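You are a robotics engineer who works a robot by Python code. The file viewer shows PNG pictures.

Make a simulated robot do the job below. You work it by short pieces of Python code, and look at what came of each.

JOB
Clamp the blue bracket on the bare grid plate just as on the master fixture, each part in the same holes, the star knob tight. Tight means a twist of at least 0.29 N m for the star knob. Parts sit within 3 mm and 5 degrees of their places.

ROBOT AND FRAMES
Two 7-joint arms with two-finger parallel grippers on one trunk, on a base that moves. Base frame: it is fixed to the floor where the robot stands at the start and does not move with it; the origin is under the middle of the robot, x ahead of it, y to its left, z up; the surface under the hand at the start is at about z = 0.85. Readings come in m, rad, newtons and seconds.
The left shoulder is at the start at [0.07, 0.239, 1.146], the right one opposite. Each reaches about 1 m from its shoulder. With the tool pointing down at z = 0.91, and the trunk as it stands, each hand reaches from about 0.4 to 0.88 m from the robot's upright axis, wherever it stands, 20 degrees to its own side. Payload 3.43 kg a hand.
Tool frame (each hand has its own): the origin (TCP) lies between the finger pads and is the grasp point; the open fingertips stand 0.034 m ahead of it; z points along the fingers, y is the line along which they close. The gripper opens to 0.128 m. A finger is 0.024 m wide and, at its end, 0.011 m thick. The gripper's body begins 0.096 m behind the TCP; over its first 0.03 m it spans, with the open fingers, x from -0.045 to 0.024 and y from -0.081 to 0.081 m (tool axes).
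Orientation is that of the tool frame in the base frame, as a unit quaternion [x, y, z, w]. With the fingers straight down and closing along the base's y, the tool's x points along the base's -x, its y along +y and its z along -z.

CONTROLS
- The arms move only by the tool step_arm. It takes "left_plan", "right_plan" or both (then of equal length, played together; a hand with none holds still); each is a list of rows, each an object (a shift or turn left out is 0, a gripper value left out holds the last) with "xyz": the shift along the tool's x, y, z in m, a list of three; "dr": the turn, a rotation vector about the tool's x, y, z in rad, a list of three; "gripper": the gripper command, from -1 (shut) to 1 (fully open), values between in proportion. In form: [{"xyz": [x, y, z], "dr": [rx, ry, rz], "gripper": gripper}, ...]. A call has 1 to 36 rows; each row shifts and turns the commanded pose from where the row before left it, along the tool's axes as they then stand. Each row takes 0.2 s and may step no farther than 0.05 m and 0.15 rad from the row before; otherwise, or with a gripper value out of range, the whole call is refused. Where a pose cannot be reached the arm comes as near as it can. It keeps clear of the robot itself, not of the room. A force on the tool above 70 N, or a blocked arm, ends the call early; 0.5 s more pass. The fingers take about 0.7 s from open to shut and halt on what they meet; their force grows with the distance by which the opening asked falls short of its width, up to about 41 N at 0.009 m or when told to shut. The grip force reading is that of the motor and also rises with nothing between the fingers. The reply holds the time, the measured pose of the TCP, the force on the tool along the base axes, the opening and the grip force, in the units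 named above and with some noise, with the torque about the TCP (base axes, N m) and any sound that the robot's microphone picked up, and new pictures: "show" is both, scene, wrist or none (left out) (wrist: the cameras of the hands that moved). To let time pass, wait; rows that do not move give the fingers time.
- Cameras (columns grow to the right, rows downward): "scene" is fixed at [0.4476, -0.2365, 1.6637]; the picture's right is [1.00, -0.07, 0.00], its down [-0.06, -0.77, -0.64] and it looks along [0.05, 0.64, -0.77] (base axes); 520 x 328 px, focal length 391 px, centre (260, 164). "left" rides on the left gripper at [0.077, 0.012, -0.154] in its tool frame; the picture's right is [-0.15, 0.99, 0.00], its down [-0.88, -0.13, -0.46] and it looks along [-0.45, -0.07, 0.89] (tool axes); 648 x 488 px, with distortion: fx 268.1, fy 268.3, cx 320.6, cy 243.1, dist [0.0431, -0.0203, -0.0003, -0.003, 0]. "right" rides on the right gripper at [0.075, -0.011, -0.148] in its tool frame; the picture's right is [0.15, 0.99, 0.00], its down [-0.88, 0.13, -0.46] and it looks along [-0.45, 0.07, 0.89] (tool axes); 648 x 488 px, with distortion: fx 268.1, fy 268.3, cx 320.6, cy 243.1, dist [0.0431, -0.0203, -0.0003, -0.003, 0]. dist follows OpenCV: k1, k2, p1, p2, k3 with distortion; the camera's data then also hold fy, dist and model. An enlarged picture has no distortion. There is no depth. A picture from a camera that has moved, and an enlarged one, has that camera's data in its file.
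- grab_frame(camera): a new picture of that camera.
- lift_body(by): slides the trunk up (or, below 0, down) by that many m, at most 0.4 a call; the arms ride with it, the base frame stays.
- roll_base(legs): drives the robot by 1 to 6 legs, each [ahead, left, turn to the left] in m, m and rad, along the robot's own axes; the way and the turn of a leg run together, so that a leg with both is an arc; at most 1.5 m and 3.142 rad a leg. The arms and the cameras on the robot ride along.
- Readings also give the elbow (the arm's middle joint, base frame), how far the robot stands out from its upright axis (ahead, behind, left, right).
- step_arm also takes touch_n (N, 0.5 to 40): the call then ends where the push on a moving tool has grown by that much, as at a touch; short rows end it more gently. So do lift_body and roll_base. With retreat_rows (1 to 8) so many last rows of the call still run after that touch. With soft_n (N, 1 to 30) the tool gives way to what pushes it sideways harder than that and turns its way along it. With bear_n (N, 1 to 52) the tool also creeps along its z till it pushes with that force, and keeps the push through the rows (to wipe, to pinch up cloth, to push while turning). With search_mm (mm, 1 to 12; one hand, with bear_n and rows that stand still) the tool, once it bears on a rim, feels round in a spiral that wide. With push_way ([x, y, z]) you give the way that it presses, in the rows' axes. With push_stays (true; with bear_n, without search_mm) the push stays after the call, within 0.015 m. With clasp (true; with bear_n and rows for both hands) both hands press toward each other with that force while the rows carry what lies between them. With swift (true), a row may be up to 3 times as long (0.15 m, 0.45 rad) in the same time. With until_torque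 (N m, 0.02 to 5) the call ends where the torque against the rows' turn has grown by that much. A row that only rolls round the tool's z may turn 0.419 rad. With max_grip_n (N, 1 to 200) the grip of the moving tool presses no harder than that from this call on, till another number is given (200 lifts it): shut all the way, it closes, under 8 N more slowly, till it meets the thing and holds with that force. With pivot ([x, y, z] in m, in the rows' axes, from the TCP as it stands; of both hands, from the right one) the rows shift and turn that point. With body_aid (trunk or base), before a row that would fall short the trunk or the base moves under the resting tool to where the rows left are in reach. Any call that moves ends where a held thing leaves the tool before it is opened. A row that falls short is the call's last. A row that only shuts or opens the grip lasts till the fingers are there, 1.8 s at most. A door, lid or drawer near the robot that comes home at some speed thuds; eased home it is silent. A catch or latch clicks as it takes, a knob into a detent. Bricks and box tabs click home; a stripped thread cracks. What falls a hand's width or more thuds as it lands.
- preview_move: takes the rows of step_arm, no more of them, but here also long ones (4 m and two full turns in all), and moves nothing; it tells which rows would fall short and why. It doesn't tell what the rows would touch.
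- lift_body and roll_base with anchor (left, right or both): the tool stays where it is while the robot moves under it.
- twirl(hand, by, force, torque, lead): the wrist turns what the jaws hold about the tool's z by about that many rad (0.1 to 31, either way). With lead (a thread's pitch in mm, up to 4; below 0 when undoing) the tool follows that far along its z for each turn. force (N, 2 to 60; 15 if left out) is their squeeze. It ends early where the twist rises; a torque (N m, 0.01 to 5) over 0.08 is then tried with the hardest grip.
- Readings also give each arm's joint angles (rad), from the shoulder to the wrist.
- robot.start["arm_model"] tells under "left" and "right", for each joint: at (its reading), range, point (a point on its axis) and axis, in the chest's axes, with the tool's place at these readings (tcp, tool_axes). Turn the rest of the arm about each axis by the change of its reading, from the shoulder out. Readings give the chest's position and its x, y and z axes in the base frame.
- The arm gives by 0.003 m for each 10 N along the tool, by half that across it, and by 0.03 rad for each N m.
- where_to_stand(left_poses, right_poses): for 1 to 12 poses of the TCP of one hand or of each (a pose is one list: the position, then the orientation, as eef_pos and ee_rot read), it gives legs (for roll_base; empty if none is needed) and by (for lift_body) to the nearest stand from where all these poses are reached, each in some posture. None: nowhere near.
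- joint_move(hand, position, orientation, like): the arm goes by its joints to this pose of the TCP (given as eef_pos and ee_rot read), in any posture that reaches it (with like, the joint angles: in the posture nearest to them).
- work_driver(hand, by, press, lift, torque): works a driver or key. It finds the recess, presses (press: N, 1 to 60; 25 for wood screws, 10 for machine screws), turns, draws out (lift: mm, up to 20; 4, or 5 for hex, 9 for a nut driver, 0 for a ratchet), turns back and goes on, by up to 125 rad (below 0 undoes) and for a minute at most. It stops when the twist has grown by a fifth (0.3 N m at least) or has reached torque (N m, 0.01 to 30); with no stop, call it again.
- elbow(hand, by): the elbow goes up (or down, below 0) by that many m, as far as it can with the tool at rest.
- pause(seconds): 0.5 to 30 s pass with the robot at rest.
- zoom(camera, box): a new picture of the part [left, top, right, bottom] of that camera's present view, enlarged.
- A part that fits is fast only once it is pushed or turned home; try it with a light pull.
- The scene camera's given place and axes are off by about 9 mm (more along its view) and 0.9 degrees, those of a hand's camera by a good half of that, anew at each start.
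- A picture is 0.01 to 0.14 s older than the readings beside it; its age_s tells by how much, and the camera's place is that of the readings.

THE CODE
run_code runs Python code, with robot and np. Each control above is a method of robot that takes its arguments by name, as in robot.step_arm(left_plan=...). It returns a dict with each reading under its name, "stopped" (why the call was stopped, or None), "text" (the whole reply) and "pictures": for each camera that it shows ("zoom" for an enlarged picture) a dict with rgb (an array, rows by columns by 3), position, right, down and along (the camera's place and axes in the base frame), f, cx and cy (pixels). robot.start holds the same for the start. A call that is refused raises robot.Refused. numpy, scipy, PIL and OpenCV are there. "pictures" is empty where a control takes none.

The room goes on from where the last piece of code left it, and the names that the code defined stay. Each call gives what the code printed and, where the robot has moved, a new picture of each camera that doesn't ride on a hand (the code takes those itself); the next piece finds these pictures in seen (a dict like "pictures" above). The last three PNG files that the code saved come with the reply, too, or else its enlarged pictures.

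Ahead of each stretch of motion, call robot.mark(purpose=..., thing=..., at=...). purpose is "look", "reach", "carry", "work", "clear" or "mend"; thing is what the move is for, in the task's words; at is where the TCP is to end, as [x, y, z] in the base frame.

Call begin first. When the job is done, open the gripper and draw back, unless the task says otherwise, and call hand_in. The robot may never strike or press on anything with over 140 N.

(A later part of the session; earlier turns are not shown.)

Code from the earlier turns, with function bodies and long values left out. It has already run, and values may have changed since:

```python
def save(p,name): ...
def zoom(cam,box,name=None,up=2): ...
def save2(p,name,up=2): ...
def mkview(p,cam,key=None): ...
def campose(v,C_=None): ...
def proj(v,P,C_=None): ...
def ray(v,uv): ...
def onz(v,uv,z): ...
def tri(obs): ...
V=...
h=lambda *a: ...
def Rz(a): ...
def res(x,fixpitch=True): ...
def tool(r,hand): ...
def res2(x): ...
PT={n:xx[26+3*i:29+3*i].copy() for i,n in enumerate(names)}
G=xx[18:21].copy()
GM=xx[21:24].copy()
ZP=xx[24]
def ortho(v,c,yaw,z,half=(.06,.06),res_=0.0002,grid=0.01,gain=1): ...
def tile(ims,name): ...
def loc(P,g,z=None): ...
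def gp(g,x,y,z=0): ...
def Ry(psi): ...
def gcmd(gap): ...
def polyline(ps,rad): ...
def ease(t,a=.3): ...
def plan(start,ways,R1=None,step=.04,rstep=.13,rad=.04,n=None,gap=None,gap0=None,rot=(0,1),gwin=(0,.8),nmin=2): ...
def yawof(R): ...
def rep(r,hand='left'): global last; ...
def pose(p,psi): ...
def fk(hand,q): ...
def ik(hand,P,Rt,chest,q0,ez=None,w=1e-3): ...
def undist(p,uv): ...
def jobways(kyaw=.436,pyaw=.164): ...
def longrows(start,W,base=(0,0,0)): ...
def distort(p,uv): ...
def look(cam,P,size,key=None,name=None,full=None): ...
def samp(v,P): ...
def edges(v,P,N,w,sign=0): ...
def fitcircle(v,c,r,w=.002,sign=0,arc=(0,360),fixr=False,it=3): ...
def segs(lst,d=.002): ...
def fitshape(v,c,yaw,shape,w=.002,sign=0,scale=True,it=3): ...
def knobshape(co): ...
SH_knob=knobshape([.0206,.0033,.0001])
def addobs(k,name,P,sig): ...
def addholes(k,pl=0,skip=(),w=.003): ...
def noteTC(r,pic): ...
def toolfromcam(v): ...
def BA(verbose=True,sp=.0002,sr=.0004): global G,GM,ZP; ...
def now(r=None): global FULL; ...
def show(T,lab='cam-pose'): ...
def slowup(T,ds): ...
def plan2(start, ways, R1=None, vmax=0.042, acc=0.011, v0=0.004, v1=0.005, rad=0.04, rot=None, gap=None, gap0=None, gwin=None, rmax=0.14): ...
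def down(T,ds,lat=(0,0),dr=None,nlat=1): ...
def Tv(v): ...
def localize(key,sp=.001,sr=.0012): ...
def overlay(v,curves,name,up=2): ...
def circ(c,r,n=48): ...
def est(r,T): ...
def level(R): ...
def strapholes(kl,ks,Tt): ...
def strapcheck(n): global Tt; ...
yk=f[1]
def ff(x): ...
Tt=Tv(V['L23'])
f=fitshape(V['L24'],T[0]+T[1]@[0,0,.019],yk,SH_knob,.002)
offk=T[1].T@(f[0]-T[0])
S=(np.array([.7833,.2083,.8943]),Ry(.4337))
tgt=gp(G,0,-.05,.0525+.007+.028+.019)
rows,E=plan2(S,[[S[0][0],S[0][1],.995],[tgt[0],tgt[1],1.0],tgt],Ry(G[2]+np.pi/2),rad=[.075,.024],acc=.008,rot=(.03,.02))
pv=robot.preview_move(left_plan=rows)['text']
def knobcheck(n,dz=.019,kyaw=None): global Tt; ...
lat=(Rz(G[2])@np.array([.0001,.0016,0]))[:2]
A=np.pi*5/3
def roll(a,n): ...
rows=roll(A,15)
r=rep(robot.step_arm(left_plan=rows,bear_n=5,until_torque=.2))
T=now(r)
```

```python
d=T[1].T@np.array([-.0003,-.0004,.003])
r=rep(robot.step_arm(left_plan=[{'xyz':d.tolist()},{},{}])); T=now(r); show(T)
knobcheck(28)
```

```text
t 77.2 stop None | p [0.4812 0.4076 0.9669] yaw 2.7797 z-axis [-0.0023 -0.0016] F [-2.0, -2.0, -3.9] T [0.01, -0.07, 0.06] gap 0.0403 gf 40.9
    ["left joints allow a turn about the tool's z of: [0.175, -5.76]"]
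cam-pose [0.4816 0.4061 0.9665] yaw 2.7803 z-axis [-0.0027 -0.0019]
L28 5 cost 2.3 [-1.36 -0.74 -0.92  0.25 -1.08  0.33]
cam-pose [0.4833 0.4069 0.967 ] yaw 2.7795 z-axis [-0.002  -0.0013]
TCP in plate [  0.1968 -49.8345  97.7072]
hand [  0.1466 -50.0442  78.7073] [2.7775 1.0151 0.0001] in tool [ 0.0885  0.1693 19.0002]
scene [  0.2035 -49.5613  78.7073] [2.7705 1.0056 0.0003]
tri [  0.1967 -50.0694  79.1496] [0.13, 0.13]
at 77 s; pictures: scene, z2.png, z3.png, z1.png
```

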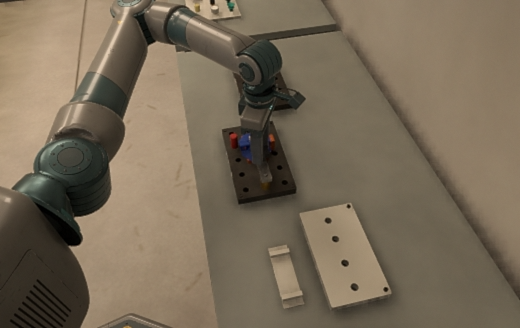

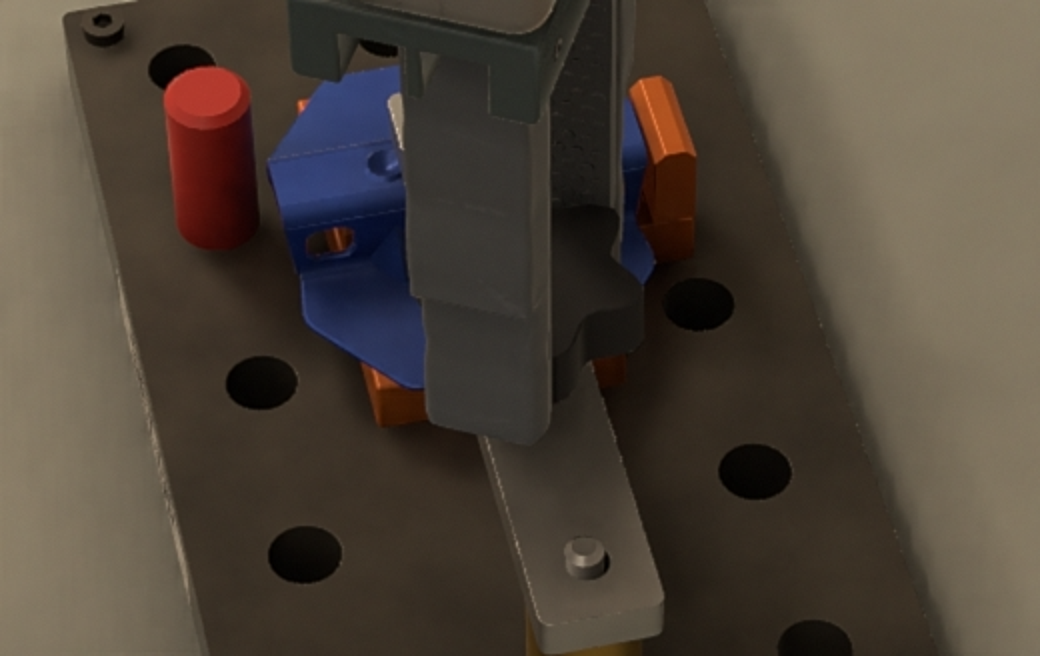

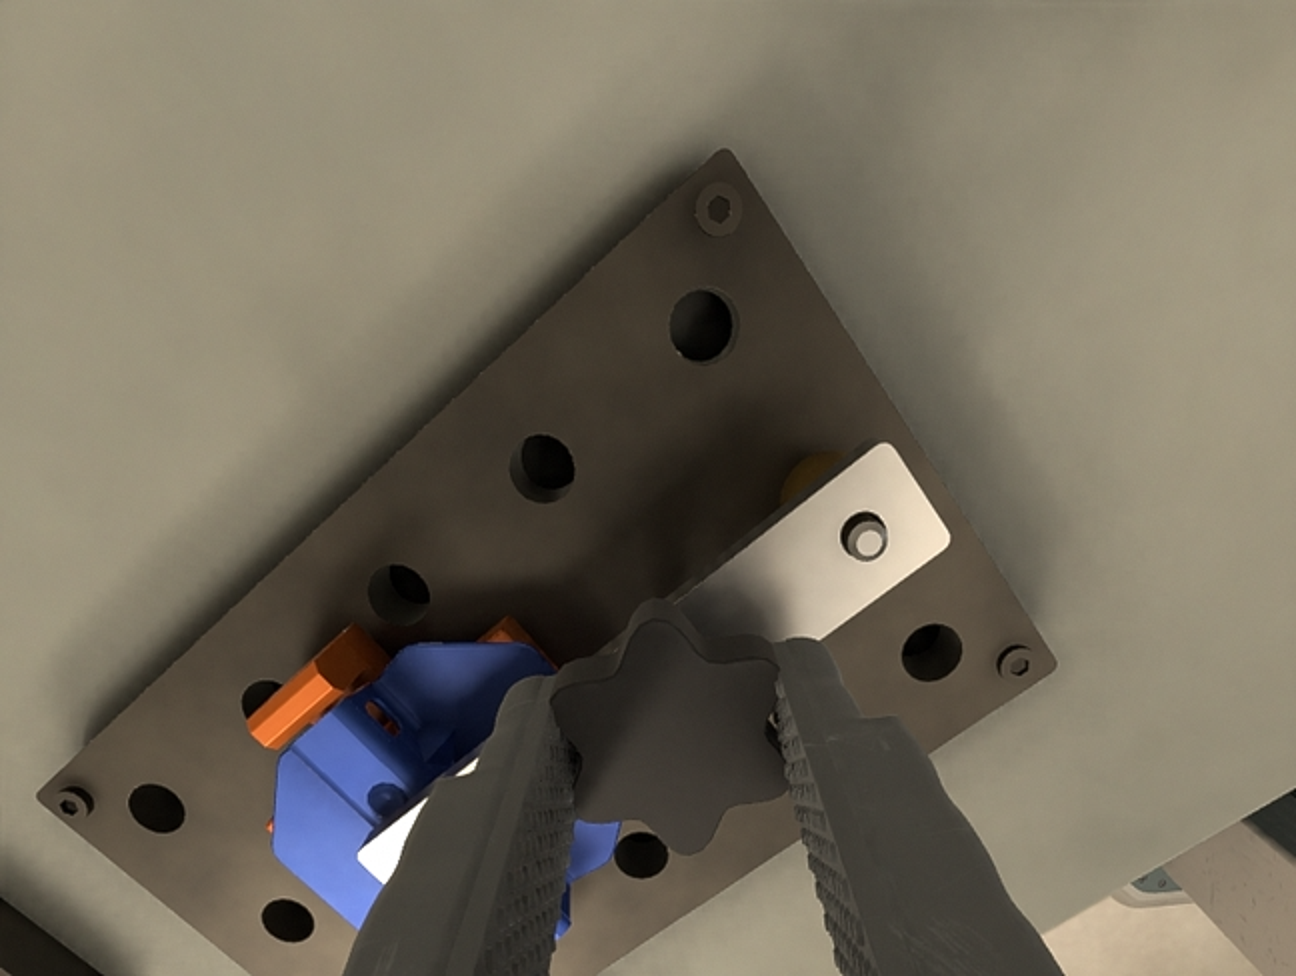

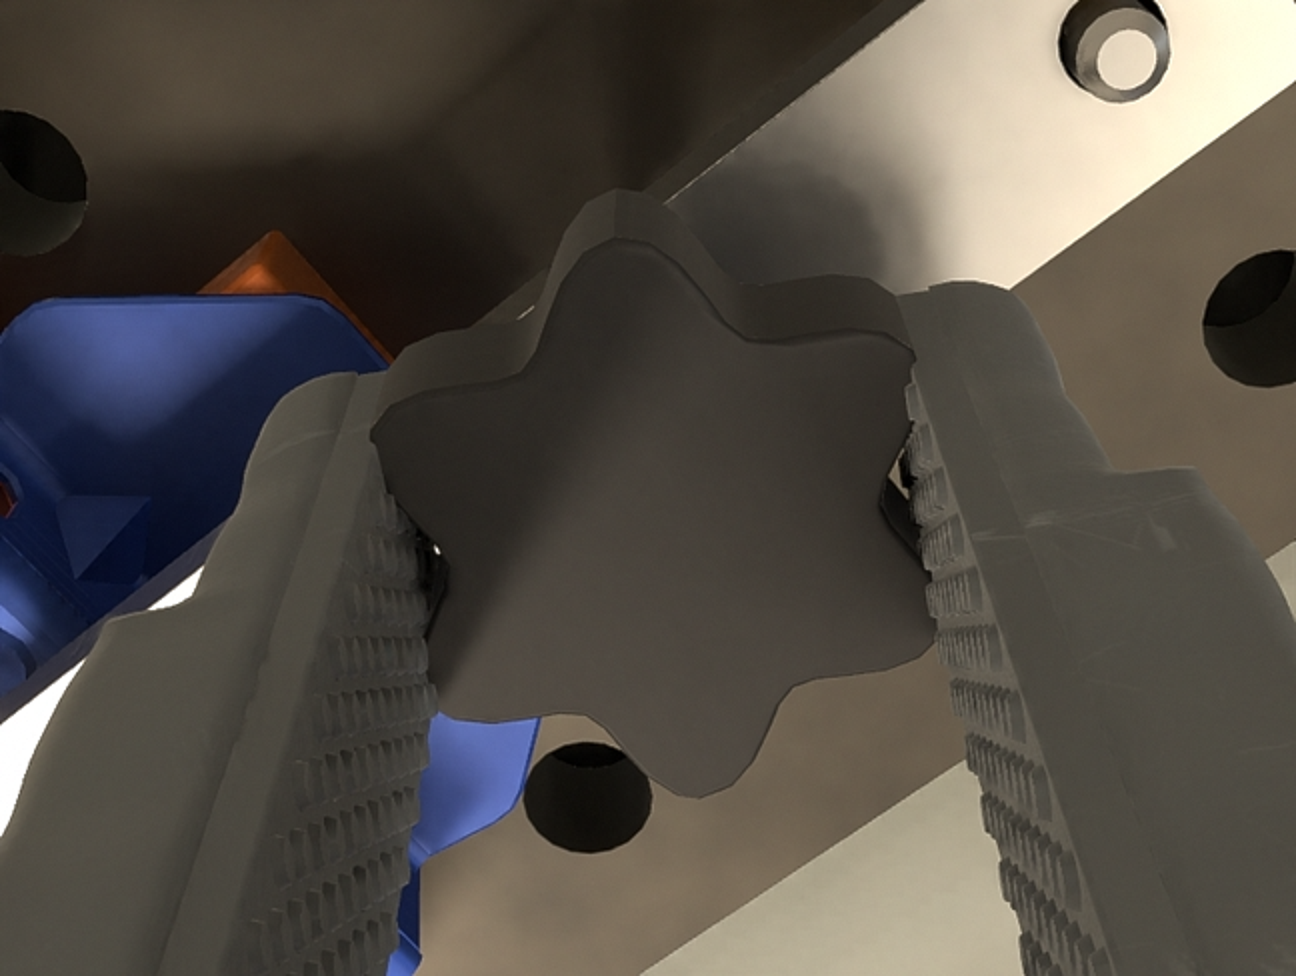

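```python
def windback(shift,a=A):
    global T,r
    rows=[{'xyz':(T[1].T@np.array(shift)).tolist(),'gripper':gcmd(.057)},{'gripper':gcmd(.057)}]+roll(-a,int(np.ceil(a/.41)))
    r=rep(robot.step_arm(left_plan=rows)); T=now(r)
windback([-.0003,-.0003,-.0012]); show(T)
def knobrel(n,ztop):
    global Tt
    V[f'S{n}']=look('scene',gp(G,0,-.05,.06),.04,name='z2.png')
    V[f'L{n}a']=look('left',gp(G,0,-.05)+T[1]@[.015,0,0],.11,f'L{n}',full=FULL)
    V[f'L{n}']=look('left',T[0]-[0,0,.025],.04,f'L{n}',full=FULL)
    addholes(f'L{n}a',skip=[(1,0),(0,3),(1,2),(1,3)]); localize(f'L{n}'); Tt=Tv(V[f'L{n}']); print('TCP in plate',1000*loc(Tt[0],G),'yaw %.3f'%yawof(Tt[1]),Tt[1][:2,2])
    a=fitshape(V[f'L{n}'],gp(G,0,-.05,ztop),yawof(Tt[1]),SH_knob,.002); b=fitshape(V[f'S{n}'],gp(G,0,-.05,ztop),a[1],SH_knob,.0015)
    zz=ztop+(loc(b[0],G)[1]+.0499)*1.1
    print('knob yaw %.3f'%a[1],'hand',1000*loc(a[0],G),'scene',1000*loc(b[0],G),'top height %.2f'%(1000*zz))
    return a[1]-yawof(Tt[1]),zz
knobrel(29,.0788)
```

```text
t 80.8 stop None | p [0.481  0.4074 0.9667] yaw 1.7365 z-axis [-0.0002  0.0028] F [0.2, 0.1, -0.3] T [-0.03, -0.01, -0.01] gap 0.0575 gf 0.0
    ["left joints allow a turn about the tool's z of: [5.411, -0.524]"]
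cam-pose [0.4815 0.4063 0.9669] yaw 1.7365 z-axis [-0.0018  0.0011]
L29 4 cost 1.4 [-0.3  -0.17  0.69  0.08 -0.5   1.05]
TCP in plate [ -1.2817 -50.1002  96.9206] yaw 1.735 [-0.0019  0.001 ]
knob yaw 1.735 hand [  0.1784 -50.0044  78.8   ] scene [ -0.0739 -49.8067  78.8   ] top height 78.90
at 81 s; pictures: scene, z2.png
```

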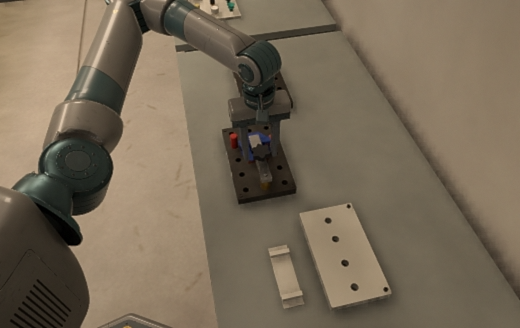

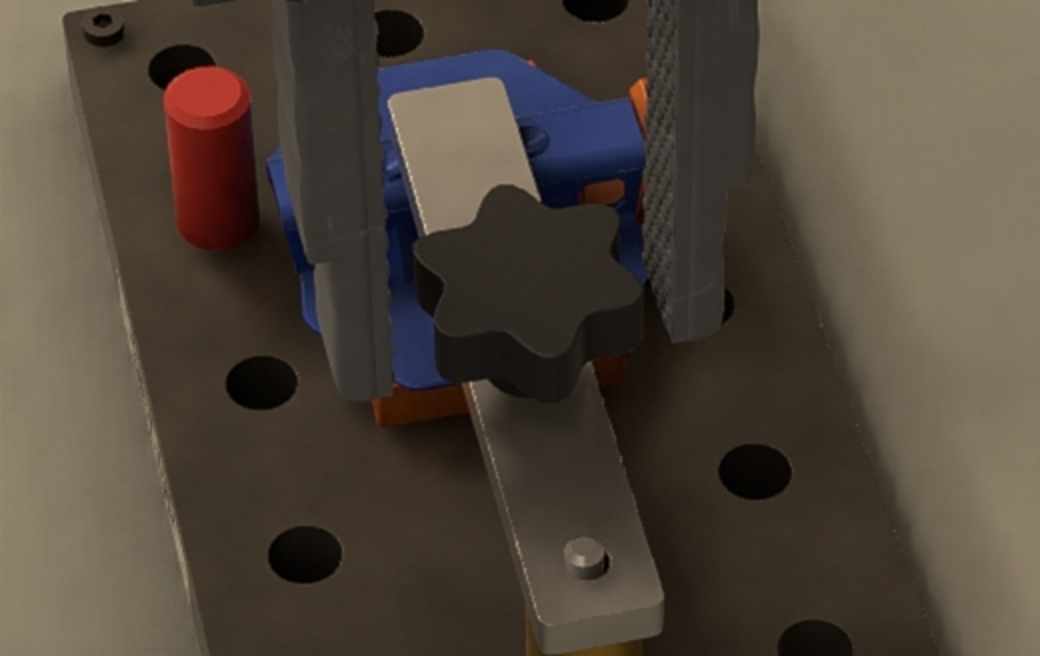

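```python
def stroke(lat=(0,0),a=A,n=13,tq=.15):
    global T,r
    pre=[{'xyz':(T[1].T@Rz(G[2])@np.array([lat[0],lat[1],0])).tolist(),'gripper':gcmd(.048)}] if np.any(lat) else []
    rows=roll(a,n)
    try:
        r=robot.step_arm(left_plan=pre+[{'gripper':-1}]+[dict(w,xyz=[0,0,.00125*a/n/2/np.pi]) for w in rows],until_torque=tq); lead=True
    except robot.Refused as e:
        print('refused',e); r=robot.step_arm(left_plan=pre+[{'gripper':-1}]+rows,until_torque=tq); lead=False
    rep(r); T=now(r); return lead
zt=.0789; lat=(.0008,0)
for i in range(3):
    lead=stroke(lat); zt-=.00104
    if r['stopped'] or np.linalg.norm(r['left_ft_force'])>12: break
    windback([0,0,0 if lead else -.00104])
    dy,zt=knobrel(30+i,zt); e=loc(Tt[0],G)[:2]-[0,-.05]
    lat=tuple(-.6*e) if np.linalg.norm(e)>.001 else (0,0)
    if abs(dy)>.1 or r['stopped']: break
```

```text
t 84.8 stop None | p [0.4827 0.4075 0.966 ] yaw 2.7715 z-axis [-0.0023 -0.0016] F [-4.2, 1.8, 0.1] T [0.01, -0.08, 0.03] gap 0.0403 gf 41.2
    ["left joints allow a turn about the tool's z of: [0.175, -5.76]"]
t 88.6 stop None | p [0.4829 0.407  0.9659] yaw 1.7337 z-axis [-0.0031  0.0026] F [0.9, -0.4, 0.1] T [-0.03, 0.0, 0.0] gap 0.0574 gf 0.0
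    ["left joints allow a turn about the tool's z of: [5.411, -0.524]"]
L30 4 cost 5.1 [-2.13  0.43  1.02 -0.35 -1.25  1.83]
TCP in plate [  0.8703 -50.6918  95.8362] yaw 1.732 [-0.0033  0.004 ]
knob yaw 1.725 hand [  0.1117 -50.0203  77.86  ] scene [ -0.0616 -49.879   77.86  ] top height 77.88
t 92.7 stop None | p [0.4815 0.4068 0.964 ] yaw 2.7778 z-axis [0.0004 0.002 ] F [-1.4, -1.6, 0.9] T [0.01, -0.03, 0.03] gap 0.0404 gf 40.9
    ["left joints allow a turn about the tool's z of: [0.175, -5.76]"]
t 96.5 stop None | p [0.4825 0.408  0.9645] yaw 1.7337 z-axis [-0.0039 -0.0046] F [0.0, 0.2, -1.0] T [-0.01, -0.01, -0.04] gap 0.0573 gf 0.1
    ["left joints allow a turn about the tool's z of: [5.411, -0.524]"]
L31 4 cost 1.5 [-0.05  0.68  1.01 -0.35 -0.25  0.8 ]
TCP in plate [ -0.3852 -49.1633  95.2811] yaw 1.731 [-0.0026 -0.0042]
knob yaw 1.731 hand [  0.1493 -49.9118  76.8431] scene [ -0.1589 -49.917   76.8431] top height 76.82
t 100.1 stop None | p [0.4809 0.408  0.9628] yaw 2.7774 z-axis [-0.0023 -0.0016] F [-1.2, -0.9, 3.1] T [0.04, 0.01, 0.07] gap 0.0404 gf 40.8
    ["left joints allow a turn about the tool's z of: [0.175, -5.76]"]
t 103.9 stop None | p [0.482  0.4083 0.9634] yaw 1.7365 z-axis [0.0011 0.0043] F [0.8, -0.3, -0.1] T [-0.01, 0.02, 0.0] gap 0.0571 gf 0.0
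    ["left joints allow a turn about the tool's z of: [5.411, -0.524]"]
L32 4 cost 1.4 [-0.97  0.17  0.89 -0.2  -0.13 -0.23]
TCP in plate [  0.6256 -49.2566  93.6799] yaw 1.734 [0.0001 0.0042]
knob yaw 1.728 hand [ -0.0187 -50.0529  75.7844] scene [ -0.1253 -49.9208  75.7844] top height 75.76
at 104 s; pictures: scene, z2.png
```

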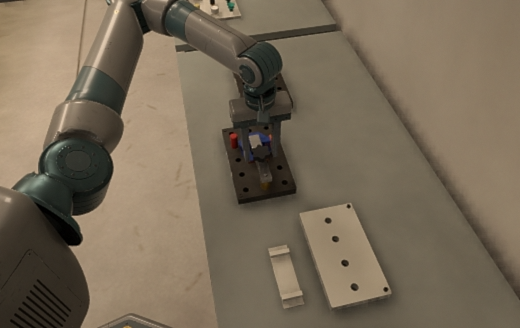

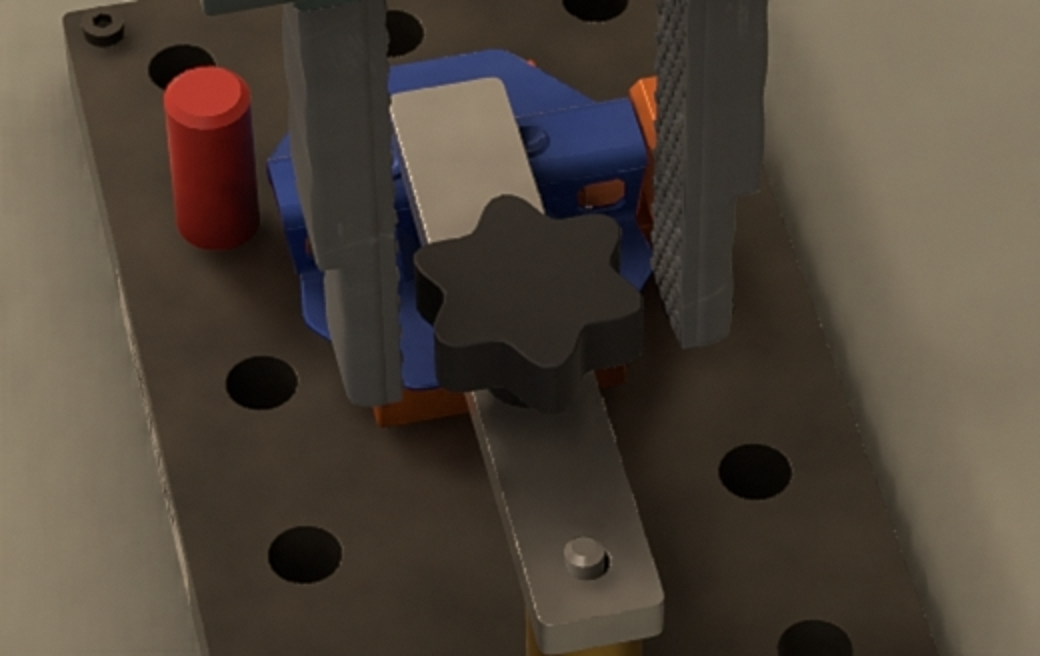

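```python
lat=(0,0)
for i,n in enumerate((13,17)):
    lead=stroke(lat,n=n,tq=.13); zt-=.00104
    if r['stopped'] or np.linalg.norm(r['left_ft_force'])>12 or r['left_ft_torque'][2]>.14: break
    windback([0,0,0])
    dy,zt=knobrel(33+i,zt); e=loc(Tt[0],G)[:2]-[0,-.05]
    lat=tuple(-.5*e) if np.linalg.norm(e)>.0014 else (0,0)
    if abs(dy)>.1 or r['stopped']: break
```

```text
t 107.5 stop None | p [0.4808 0.4072 0.962 ] yaw 2.7797 z-axis [-0.0032  0.0047] F [-3.3, -0.8, 1.2] T [0.07, 0.21, 0.02] gap 0.0403 gf 41.1
    ["left joints allow a turn about the tool's z of: [0.175, -5.76]"]
t 111.3 stop None | p [0.4822 0.4068 0.9608] yaw 1.7350 z-axis [0.0013 0.0015] F [-0.3, -0.3, 0.0] T [0.01, 0.01, -0.03] gap 0.0574 gf 0.1
    ["left joints allow a turn about the tool's z of: [5.411, -0.524]"]
L33 4 cost 3.1 [-0.14  1.09  0.93 -0.46 -0.7   1.57]
TCP in plate [  0.2985 -49.0793  91.8678] yaw 1.735 [-0.0016  0.0008]
knob yaw 1.724 hand [  0.0844 -49.9833  74.7215] scene [ -0.0908 -49.9365  74.7215] top height 74.68
t 115.6 stop None | p [0.4813 0.4075 0.9603] yaw 2.7837 z-axis [-0.0043 -0.0013] F [-0.5, -1.7, 1.1] T [-0.01, -0.02, 0.12] gap 0.0404 gf 41.2
    ["left joints allow a turn about the tool's z of: [0.175, -5.76]"]
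t 119.4 stop None | p [0.4824 0.4079 0.9595] yaw 1.7350 z-axis [-0.0018  0.0041] F [0.4, -0.7, 0.6] T [0.02, 0.03, 0.01] gap 0.0574 gf 0.0
    ["left joints allow a turn about the tool's z of: [5.411, -0.524]"]
L34 4 cost 1.6 [-0.08  1.38  0.58 -0.41 -0.17  0.49]
TCP in plate [  0.7727 -49.4172  90.7178] yaw 1.734 [-0.0025  0.0012]
knob yaw 1.728 hand [  0.0424 -49.9536  73.6414] scene [ -0.1066 -49.8276  73.6414] top height 73.72
at 119 s; pictures: scene, z2.png
```

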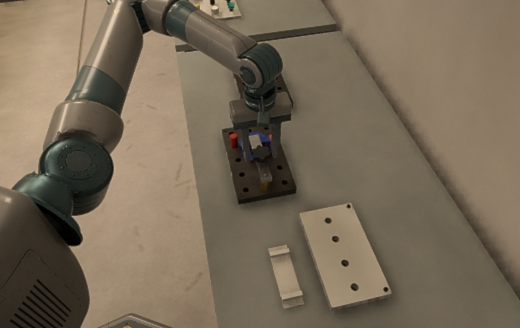

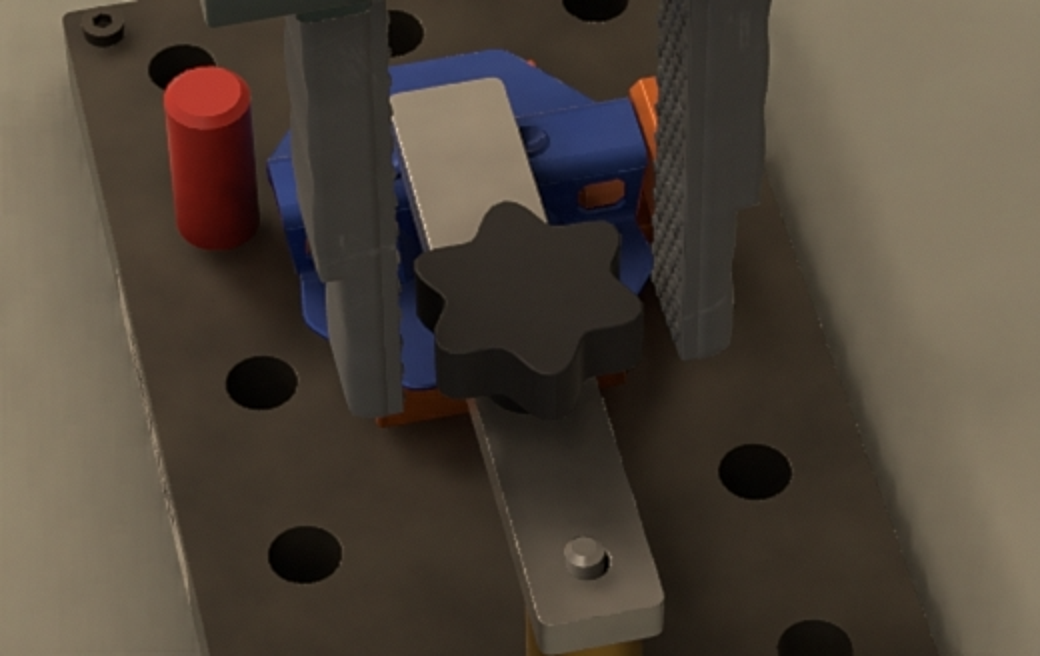

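```python
stroke((0,0),a=3.4,n=34,tq=.3); show(T)
V['S35']=look('scene',gp(G,0,-.05,.06),.04,name='z2.png')
V['L35']=look('left',T[0]-[0,0,.025],.04,'L35','z1.png',full=FULL)
```

```text
t 122.1 stop stopped in row 6 (left hand): the torque grew by the amount asked; the commanded pose is now the measured one | p [0.4825 0.4082 0.9598] yaw 1.2914 z-axis [-0.004  0.002] F [-1.2, 1.9, 1.5] T [0.5, -0.2, -0.13] gap 0.0405 gf 41.0
    ["left joints allow a turn about the tool's z of: [5.061, -0.873]", 'stopped in row 6 (left hand): the torque grew by the amount asked; the commanded pose is now the measured one']
cam-pose [0.4837 0.4075 0.9616] yaw 1.2914 z-axis [-0.0029  0.002 ]
at 122 s; pictures: scene, z2.png, z1.png
```

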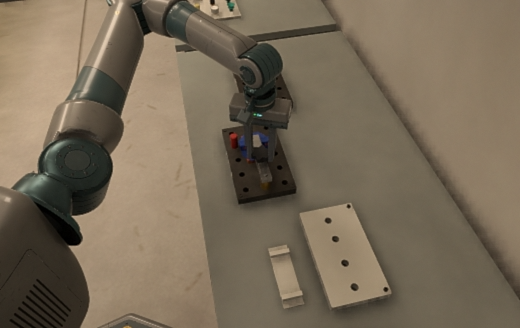

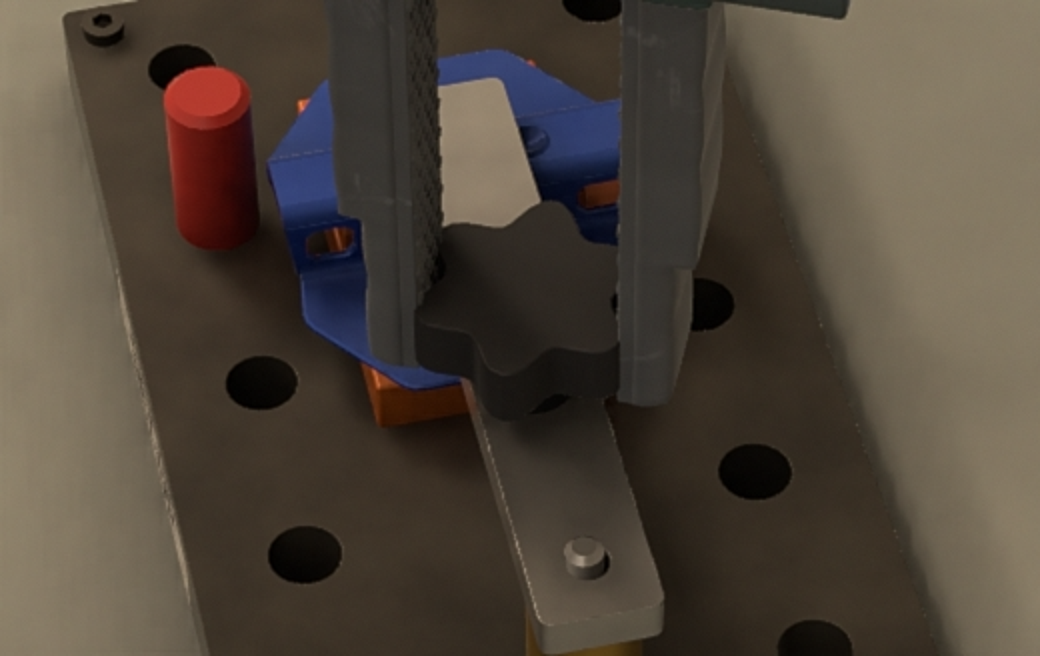

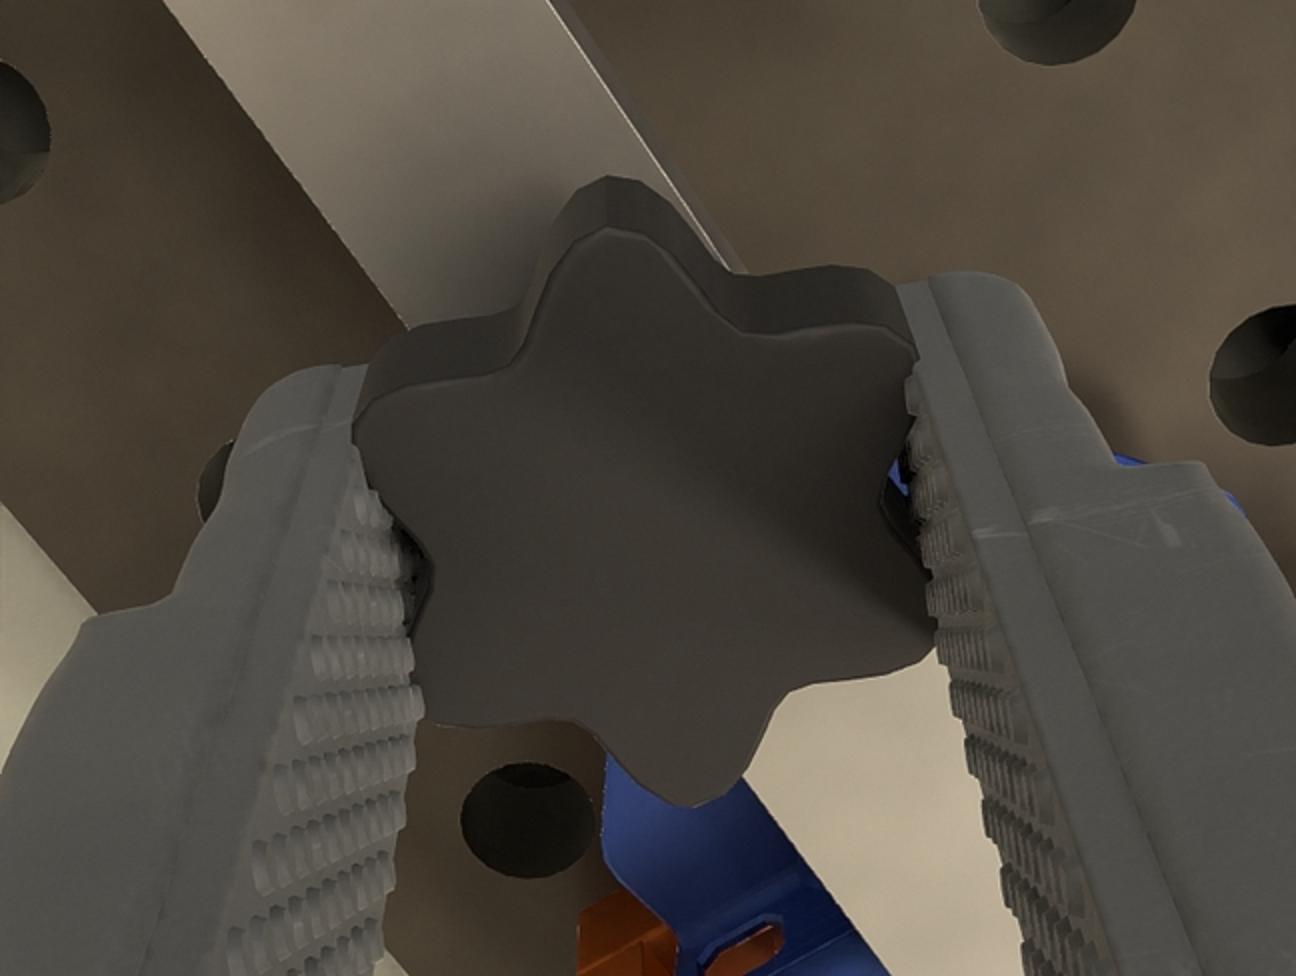

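```python
r=rep(robot.step_arm(left_plan=roll(.1,4)+[{},{}],until_torque=.8)); T=now(r); show(T)
V['S36']=look('scene',gp(G,0,-.05,.06),.04,name='z2.png')
V['L36']=look('left',T[0]-[0,0,.025],.04,'L36',full=FULL)
for k,y in(('L35',1.29),('L36',yawof(T[1]))): print(k,fitshape(V[k],toolfromcam(V[k])[0]-[0,0,.0175],y,SH_knob,.002))
```

```text
t 123.7 stop None | p [0.4825 0.4082 0.9598] yaw 1.2082 z-axis [-0.0028  0.0005] F [-0.8, 1.4, 0.1] T [-0.12, -0.11, 0.34] gap 0.0405 gf 40.8
    ["left joints allow a turn about the tool's z of: [4.887, -1.047]"]
cam-pose [0.483  0.4068 0.9604] yaw 1.2065 z-axis [-0.003  0.001]
L35 (array([0.4833, 0.4067, 0.9441]), np.float64(1.2880670478116998), np.float64(1.0125166780276424), np.float64(0.00010689835388602879))
L36 (array([0.4824, 0.406 , 0.9429]), np.float64(1.206990013299554), np.float64(1.0099413113684548), np.float64(0.00013493398483423234))
at 124 s; pictures: scene, z2.png
```

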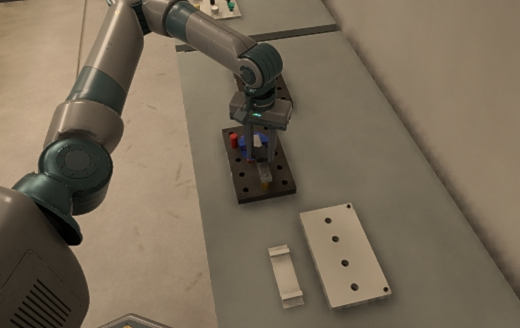

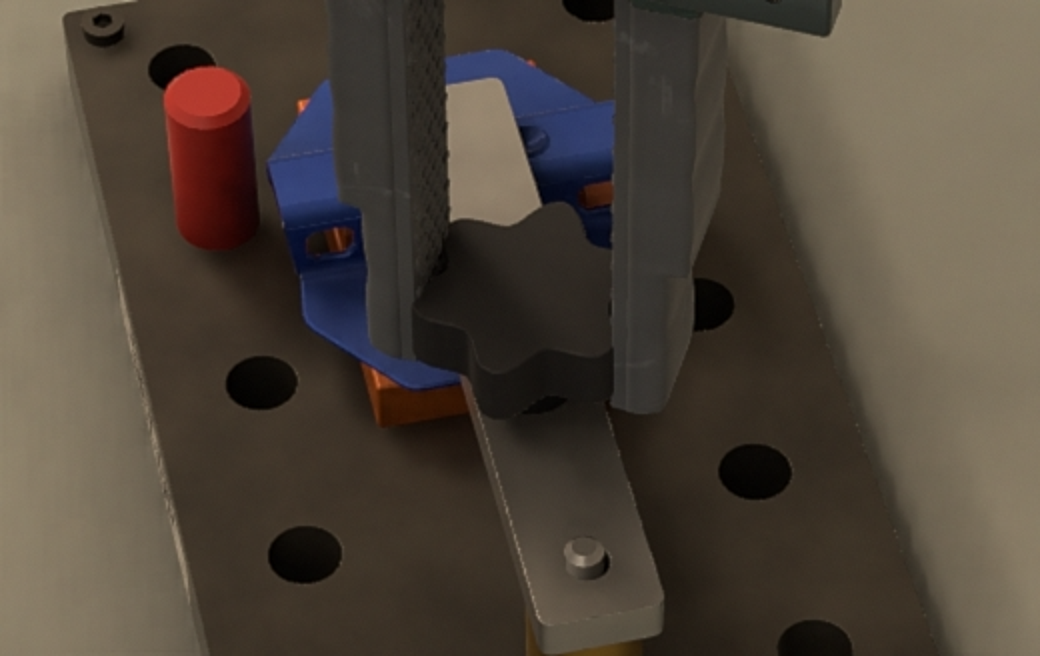

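```python
r=rep(robot.step_arm(left_plan=roll(.2,5)+[{},{}],until_torque=.35)); T=now(r); show(T)
V['L37']=look('left',T[0]-[0,0,.025],.04,'L37',full=FULL)
print(fitshape(V['L37'],T[0]-[0,0,.0175],yawof(T[1]),SH_knob,.002))
```

```text
t 125.6 stop None | p [0.4827 0.4082 0.9597] yaw 1.0132 z-axis [-0.0016 -0.0054] F [2.9, -3.9, 0.7] T [-0.46, -0.66, 0.48] gap 0.0405 gf 41.1
    ["left joints allow a turn about the tool's z of: [4.712, -1.222]"]
cam-pose [0.4833 0.4066 0.9612] yaw 1.0135 z-axis [-0.0032 -0.0012]
(array([0.4827, 0.4059, 0.9437]), np.float64(1.0160484616318788), np.float64(1.0128415386555039), np.float64(0.00010312879357169498))
at 126 s; pictures: scene, 340_zoom.png
```

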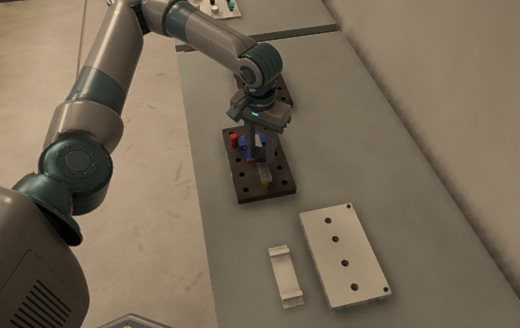

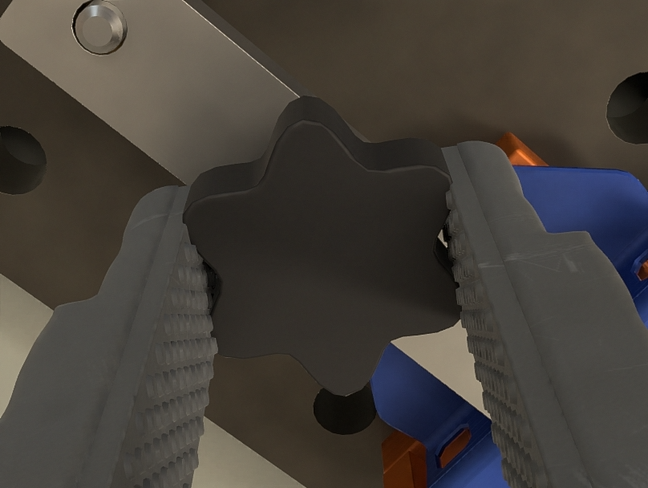

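```python
tgt=np.array([.40,.42,1.13])
robot.mark(purpose='clear',thing='star knob',at=tgt.tolist())
r=rep(robot.step_arm(left_plan=[{'gripper':gcmd(.066)}])); T=now(r)
assert r['left_finger_gap']>.058
S=(est(r,T),Ry(yawof(T[1])))
rows,E=plan2(S,[[S[0][0],S[0][1],1.06],tgt],rad=.055,acc=.009,gap=.1,gap0=.066)
pv=robot.preview_move(left_plan=rows)['text']; print(pv); assert 'every row' in pv
r=rep(robot.step_arm(left_plan=rows)); T=now(r)
V['SF']=look('scene',gp(G,0,-.01,.025),.115,name='z1.png'); V['SFm']=look('scene',gp(GM,0,-.01,.025),.115)
V['SF1']=look('scene',gp(G,0,.02,.03),.06); V['SF2']=look('scene',gp(G,0,-.06,.05),.05)
V['LF']=look('left',gp(G,0,-.01,.02),.13,'LF','z2.png',full=FULL)
print('knob',[ (1000*loc(a,G) if i==0 else a) for i,a in enumerate(fitshape(V['SF2'],gp(G,0,-.05,.0735),1.015,SH_knob,.0015))])
for k,g in(('SF1',G),('Sm',GM)):
    f=fitcircle(V[k],gp(g,-.05,.05,.042),.0075,.001); print(k,'red pin top',1000*loc(f[0],g),f[1:])
tile([ortho(V['SF'],gp(G,0,-.03),G[2],ZP+.045,half=(.075,.11),res_=.00025),ortho(V['Sm1'],gp(GM,0,-.03),GM[2],ZP+.045,half=(.075,.11),res_=.00025),np.vstack([ortho(V['SF1'],gp(G,0,.025),G[2],ZP+.035,half=(.065,.055),res_=.00025),ortho(V['Sm'],gp(GM,0,.025),GM[2],ZP+.035,half=(.065,.055),res_=.00025)])],'z3.png')
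```

```text
t 126.3 stop None | p [0.4814 0.4085 0.9597] yaw 1.0033 z-axis [-0.0037  0.0025] F [0.1, -0.1, -0.8] T [0.01, 0.01, -0.03] gap 0.0665 gf 0.0
    ["left joints allow a turn about the tool's z of: [4.712, -1.222]"]
every row is in reach
t 128.5 stop None | p [0.4007 0.4189 1.1323] yaw 0.9971 z-axis [-0.0037  0.0026] F [-0.3, -0.4, 0.3] T [0.03, 0.01, 0.0] gap 0.1007 gf 0.1
    ["left joints allow a turn about the tool's z of: [4.712, -1.571]"]
knob [array([ -0.0581, -49.8464,  73.5   ]), np.float64(1.0129795928409961), np.float64(1.0101163723018922), np.float64(0.00012452403780194128)]
SF1 red pin top [-50.4036  50.7159  42.    ] (np.float64(0.00765499611536373), np.float64(0.00016549513016980277))
Sm red pin top [-49.7726  50.2443  42.    ] (np.float64(0.007607441166480867), np.float64(0.0001621517622209254))
at 128 s; pictures: scene, z1.png, z2.png, z3.png
```

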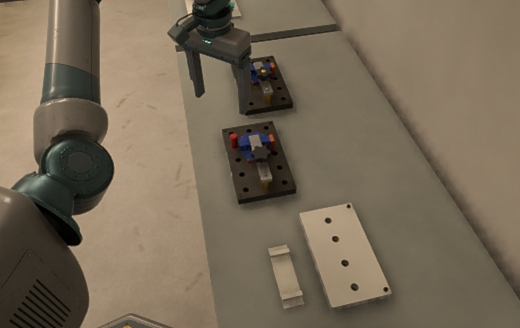

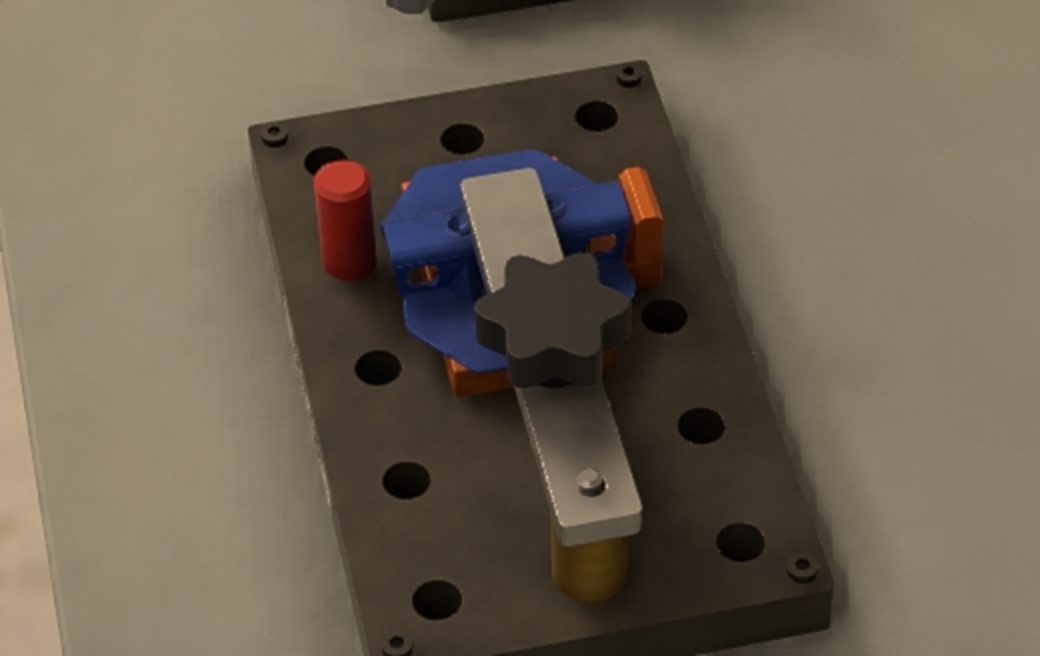

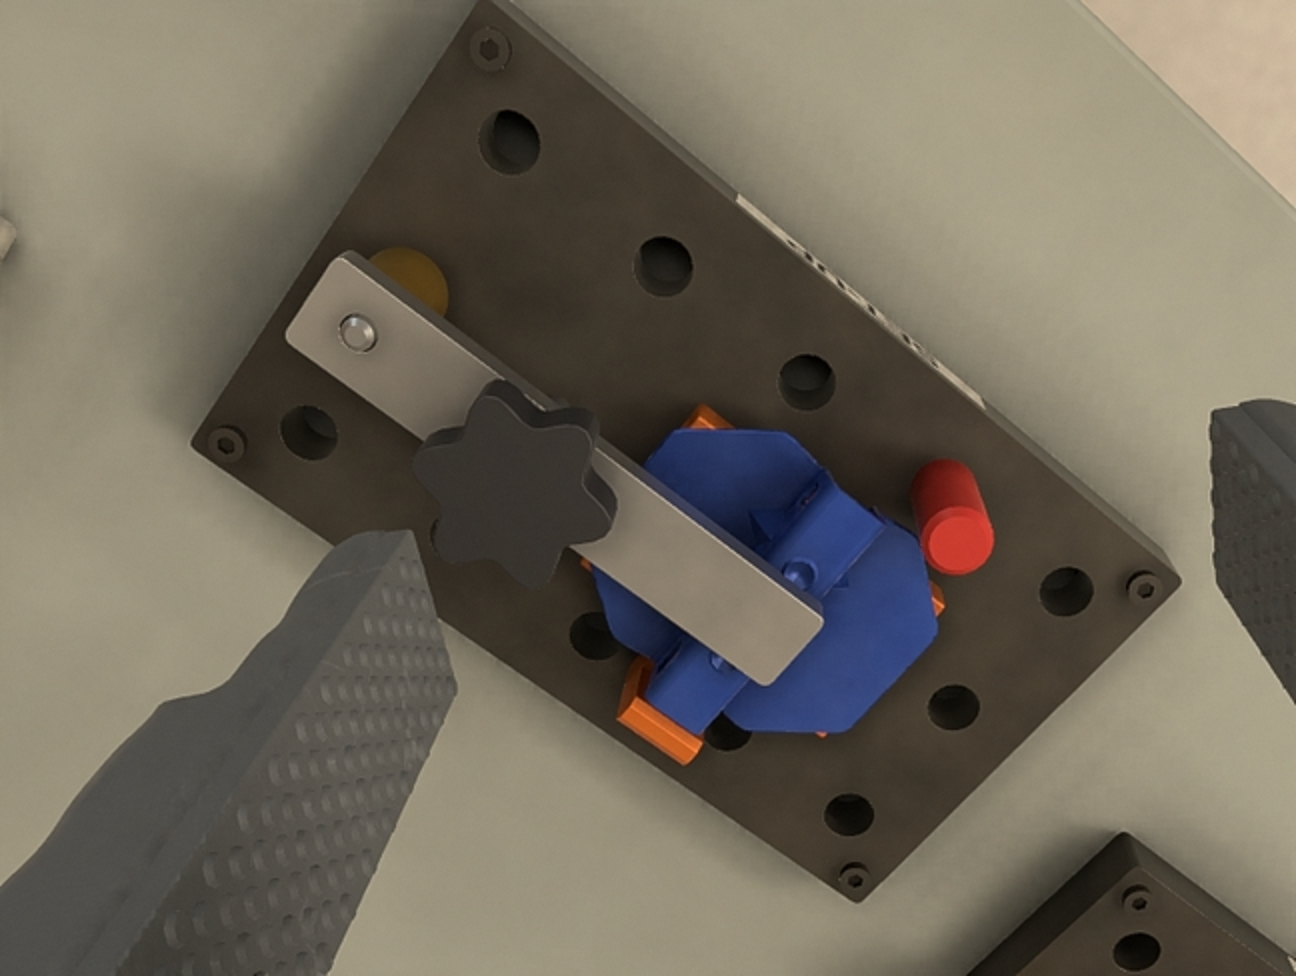

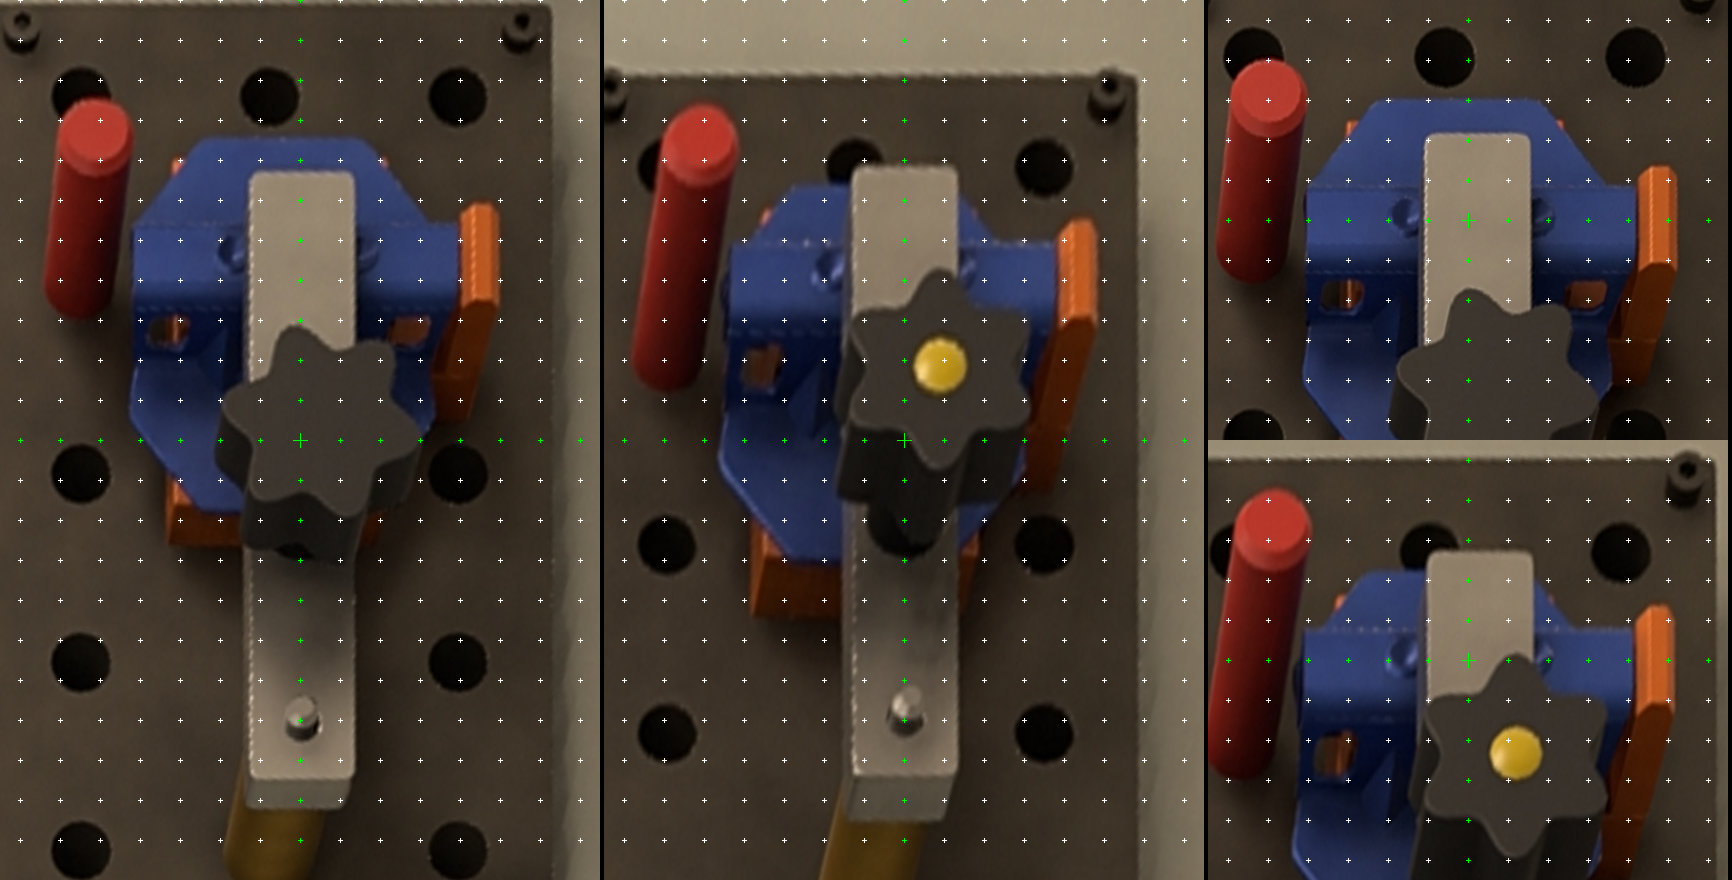

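Request:
hand_in()

```text
Handed in.
```

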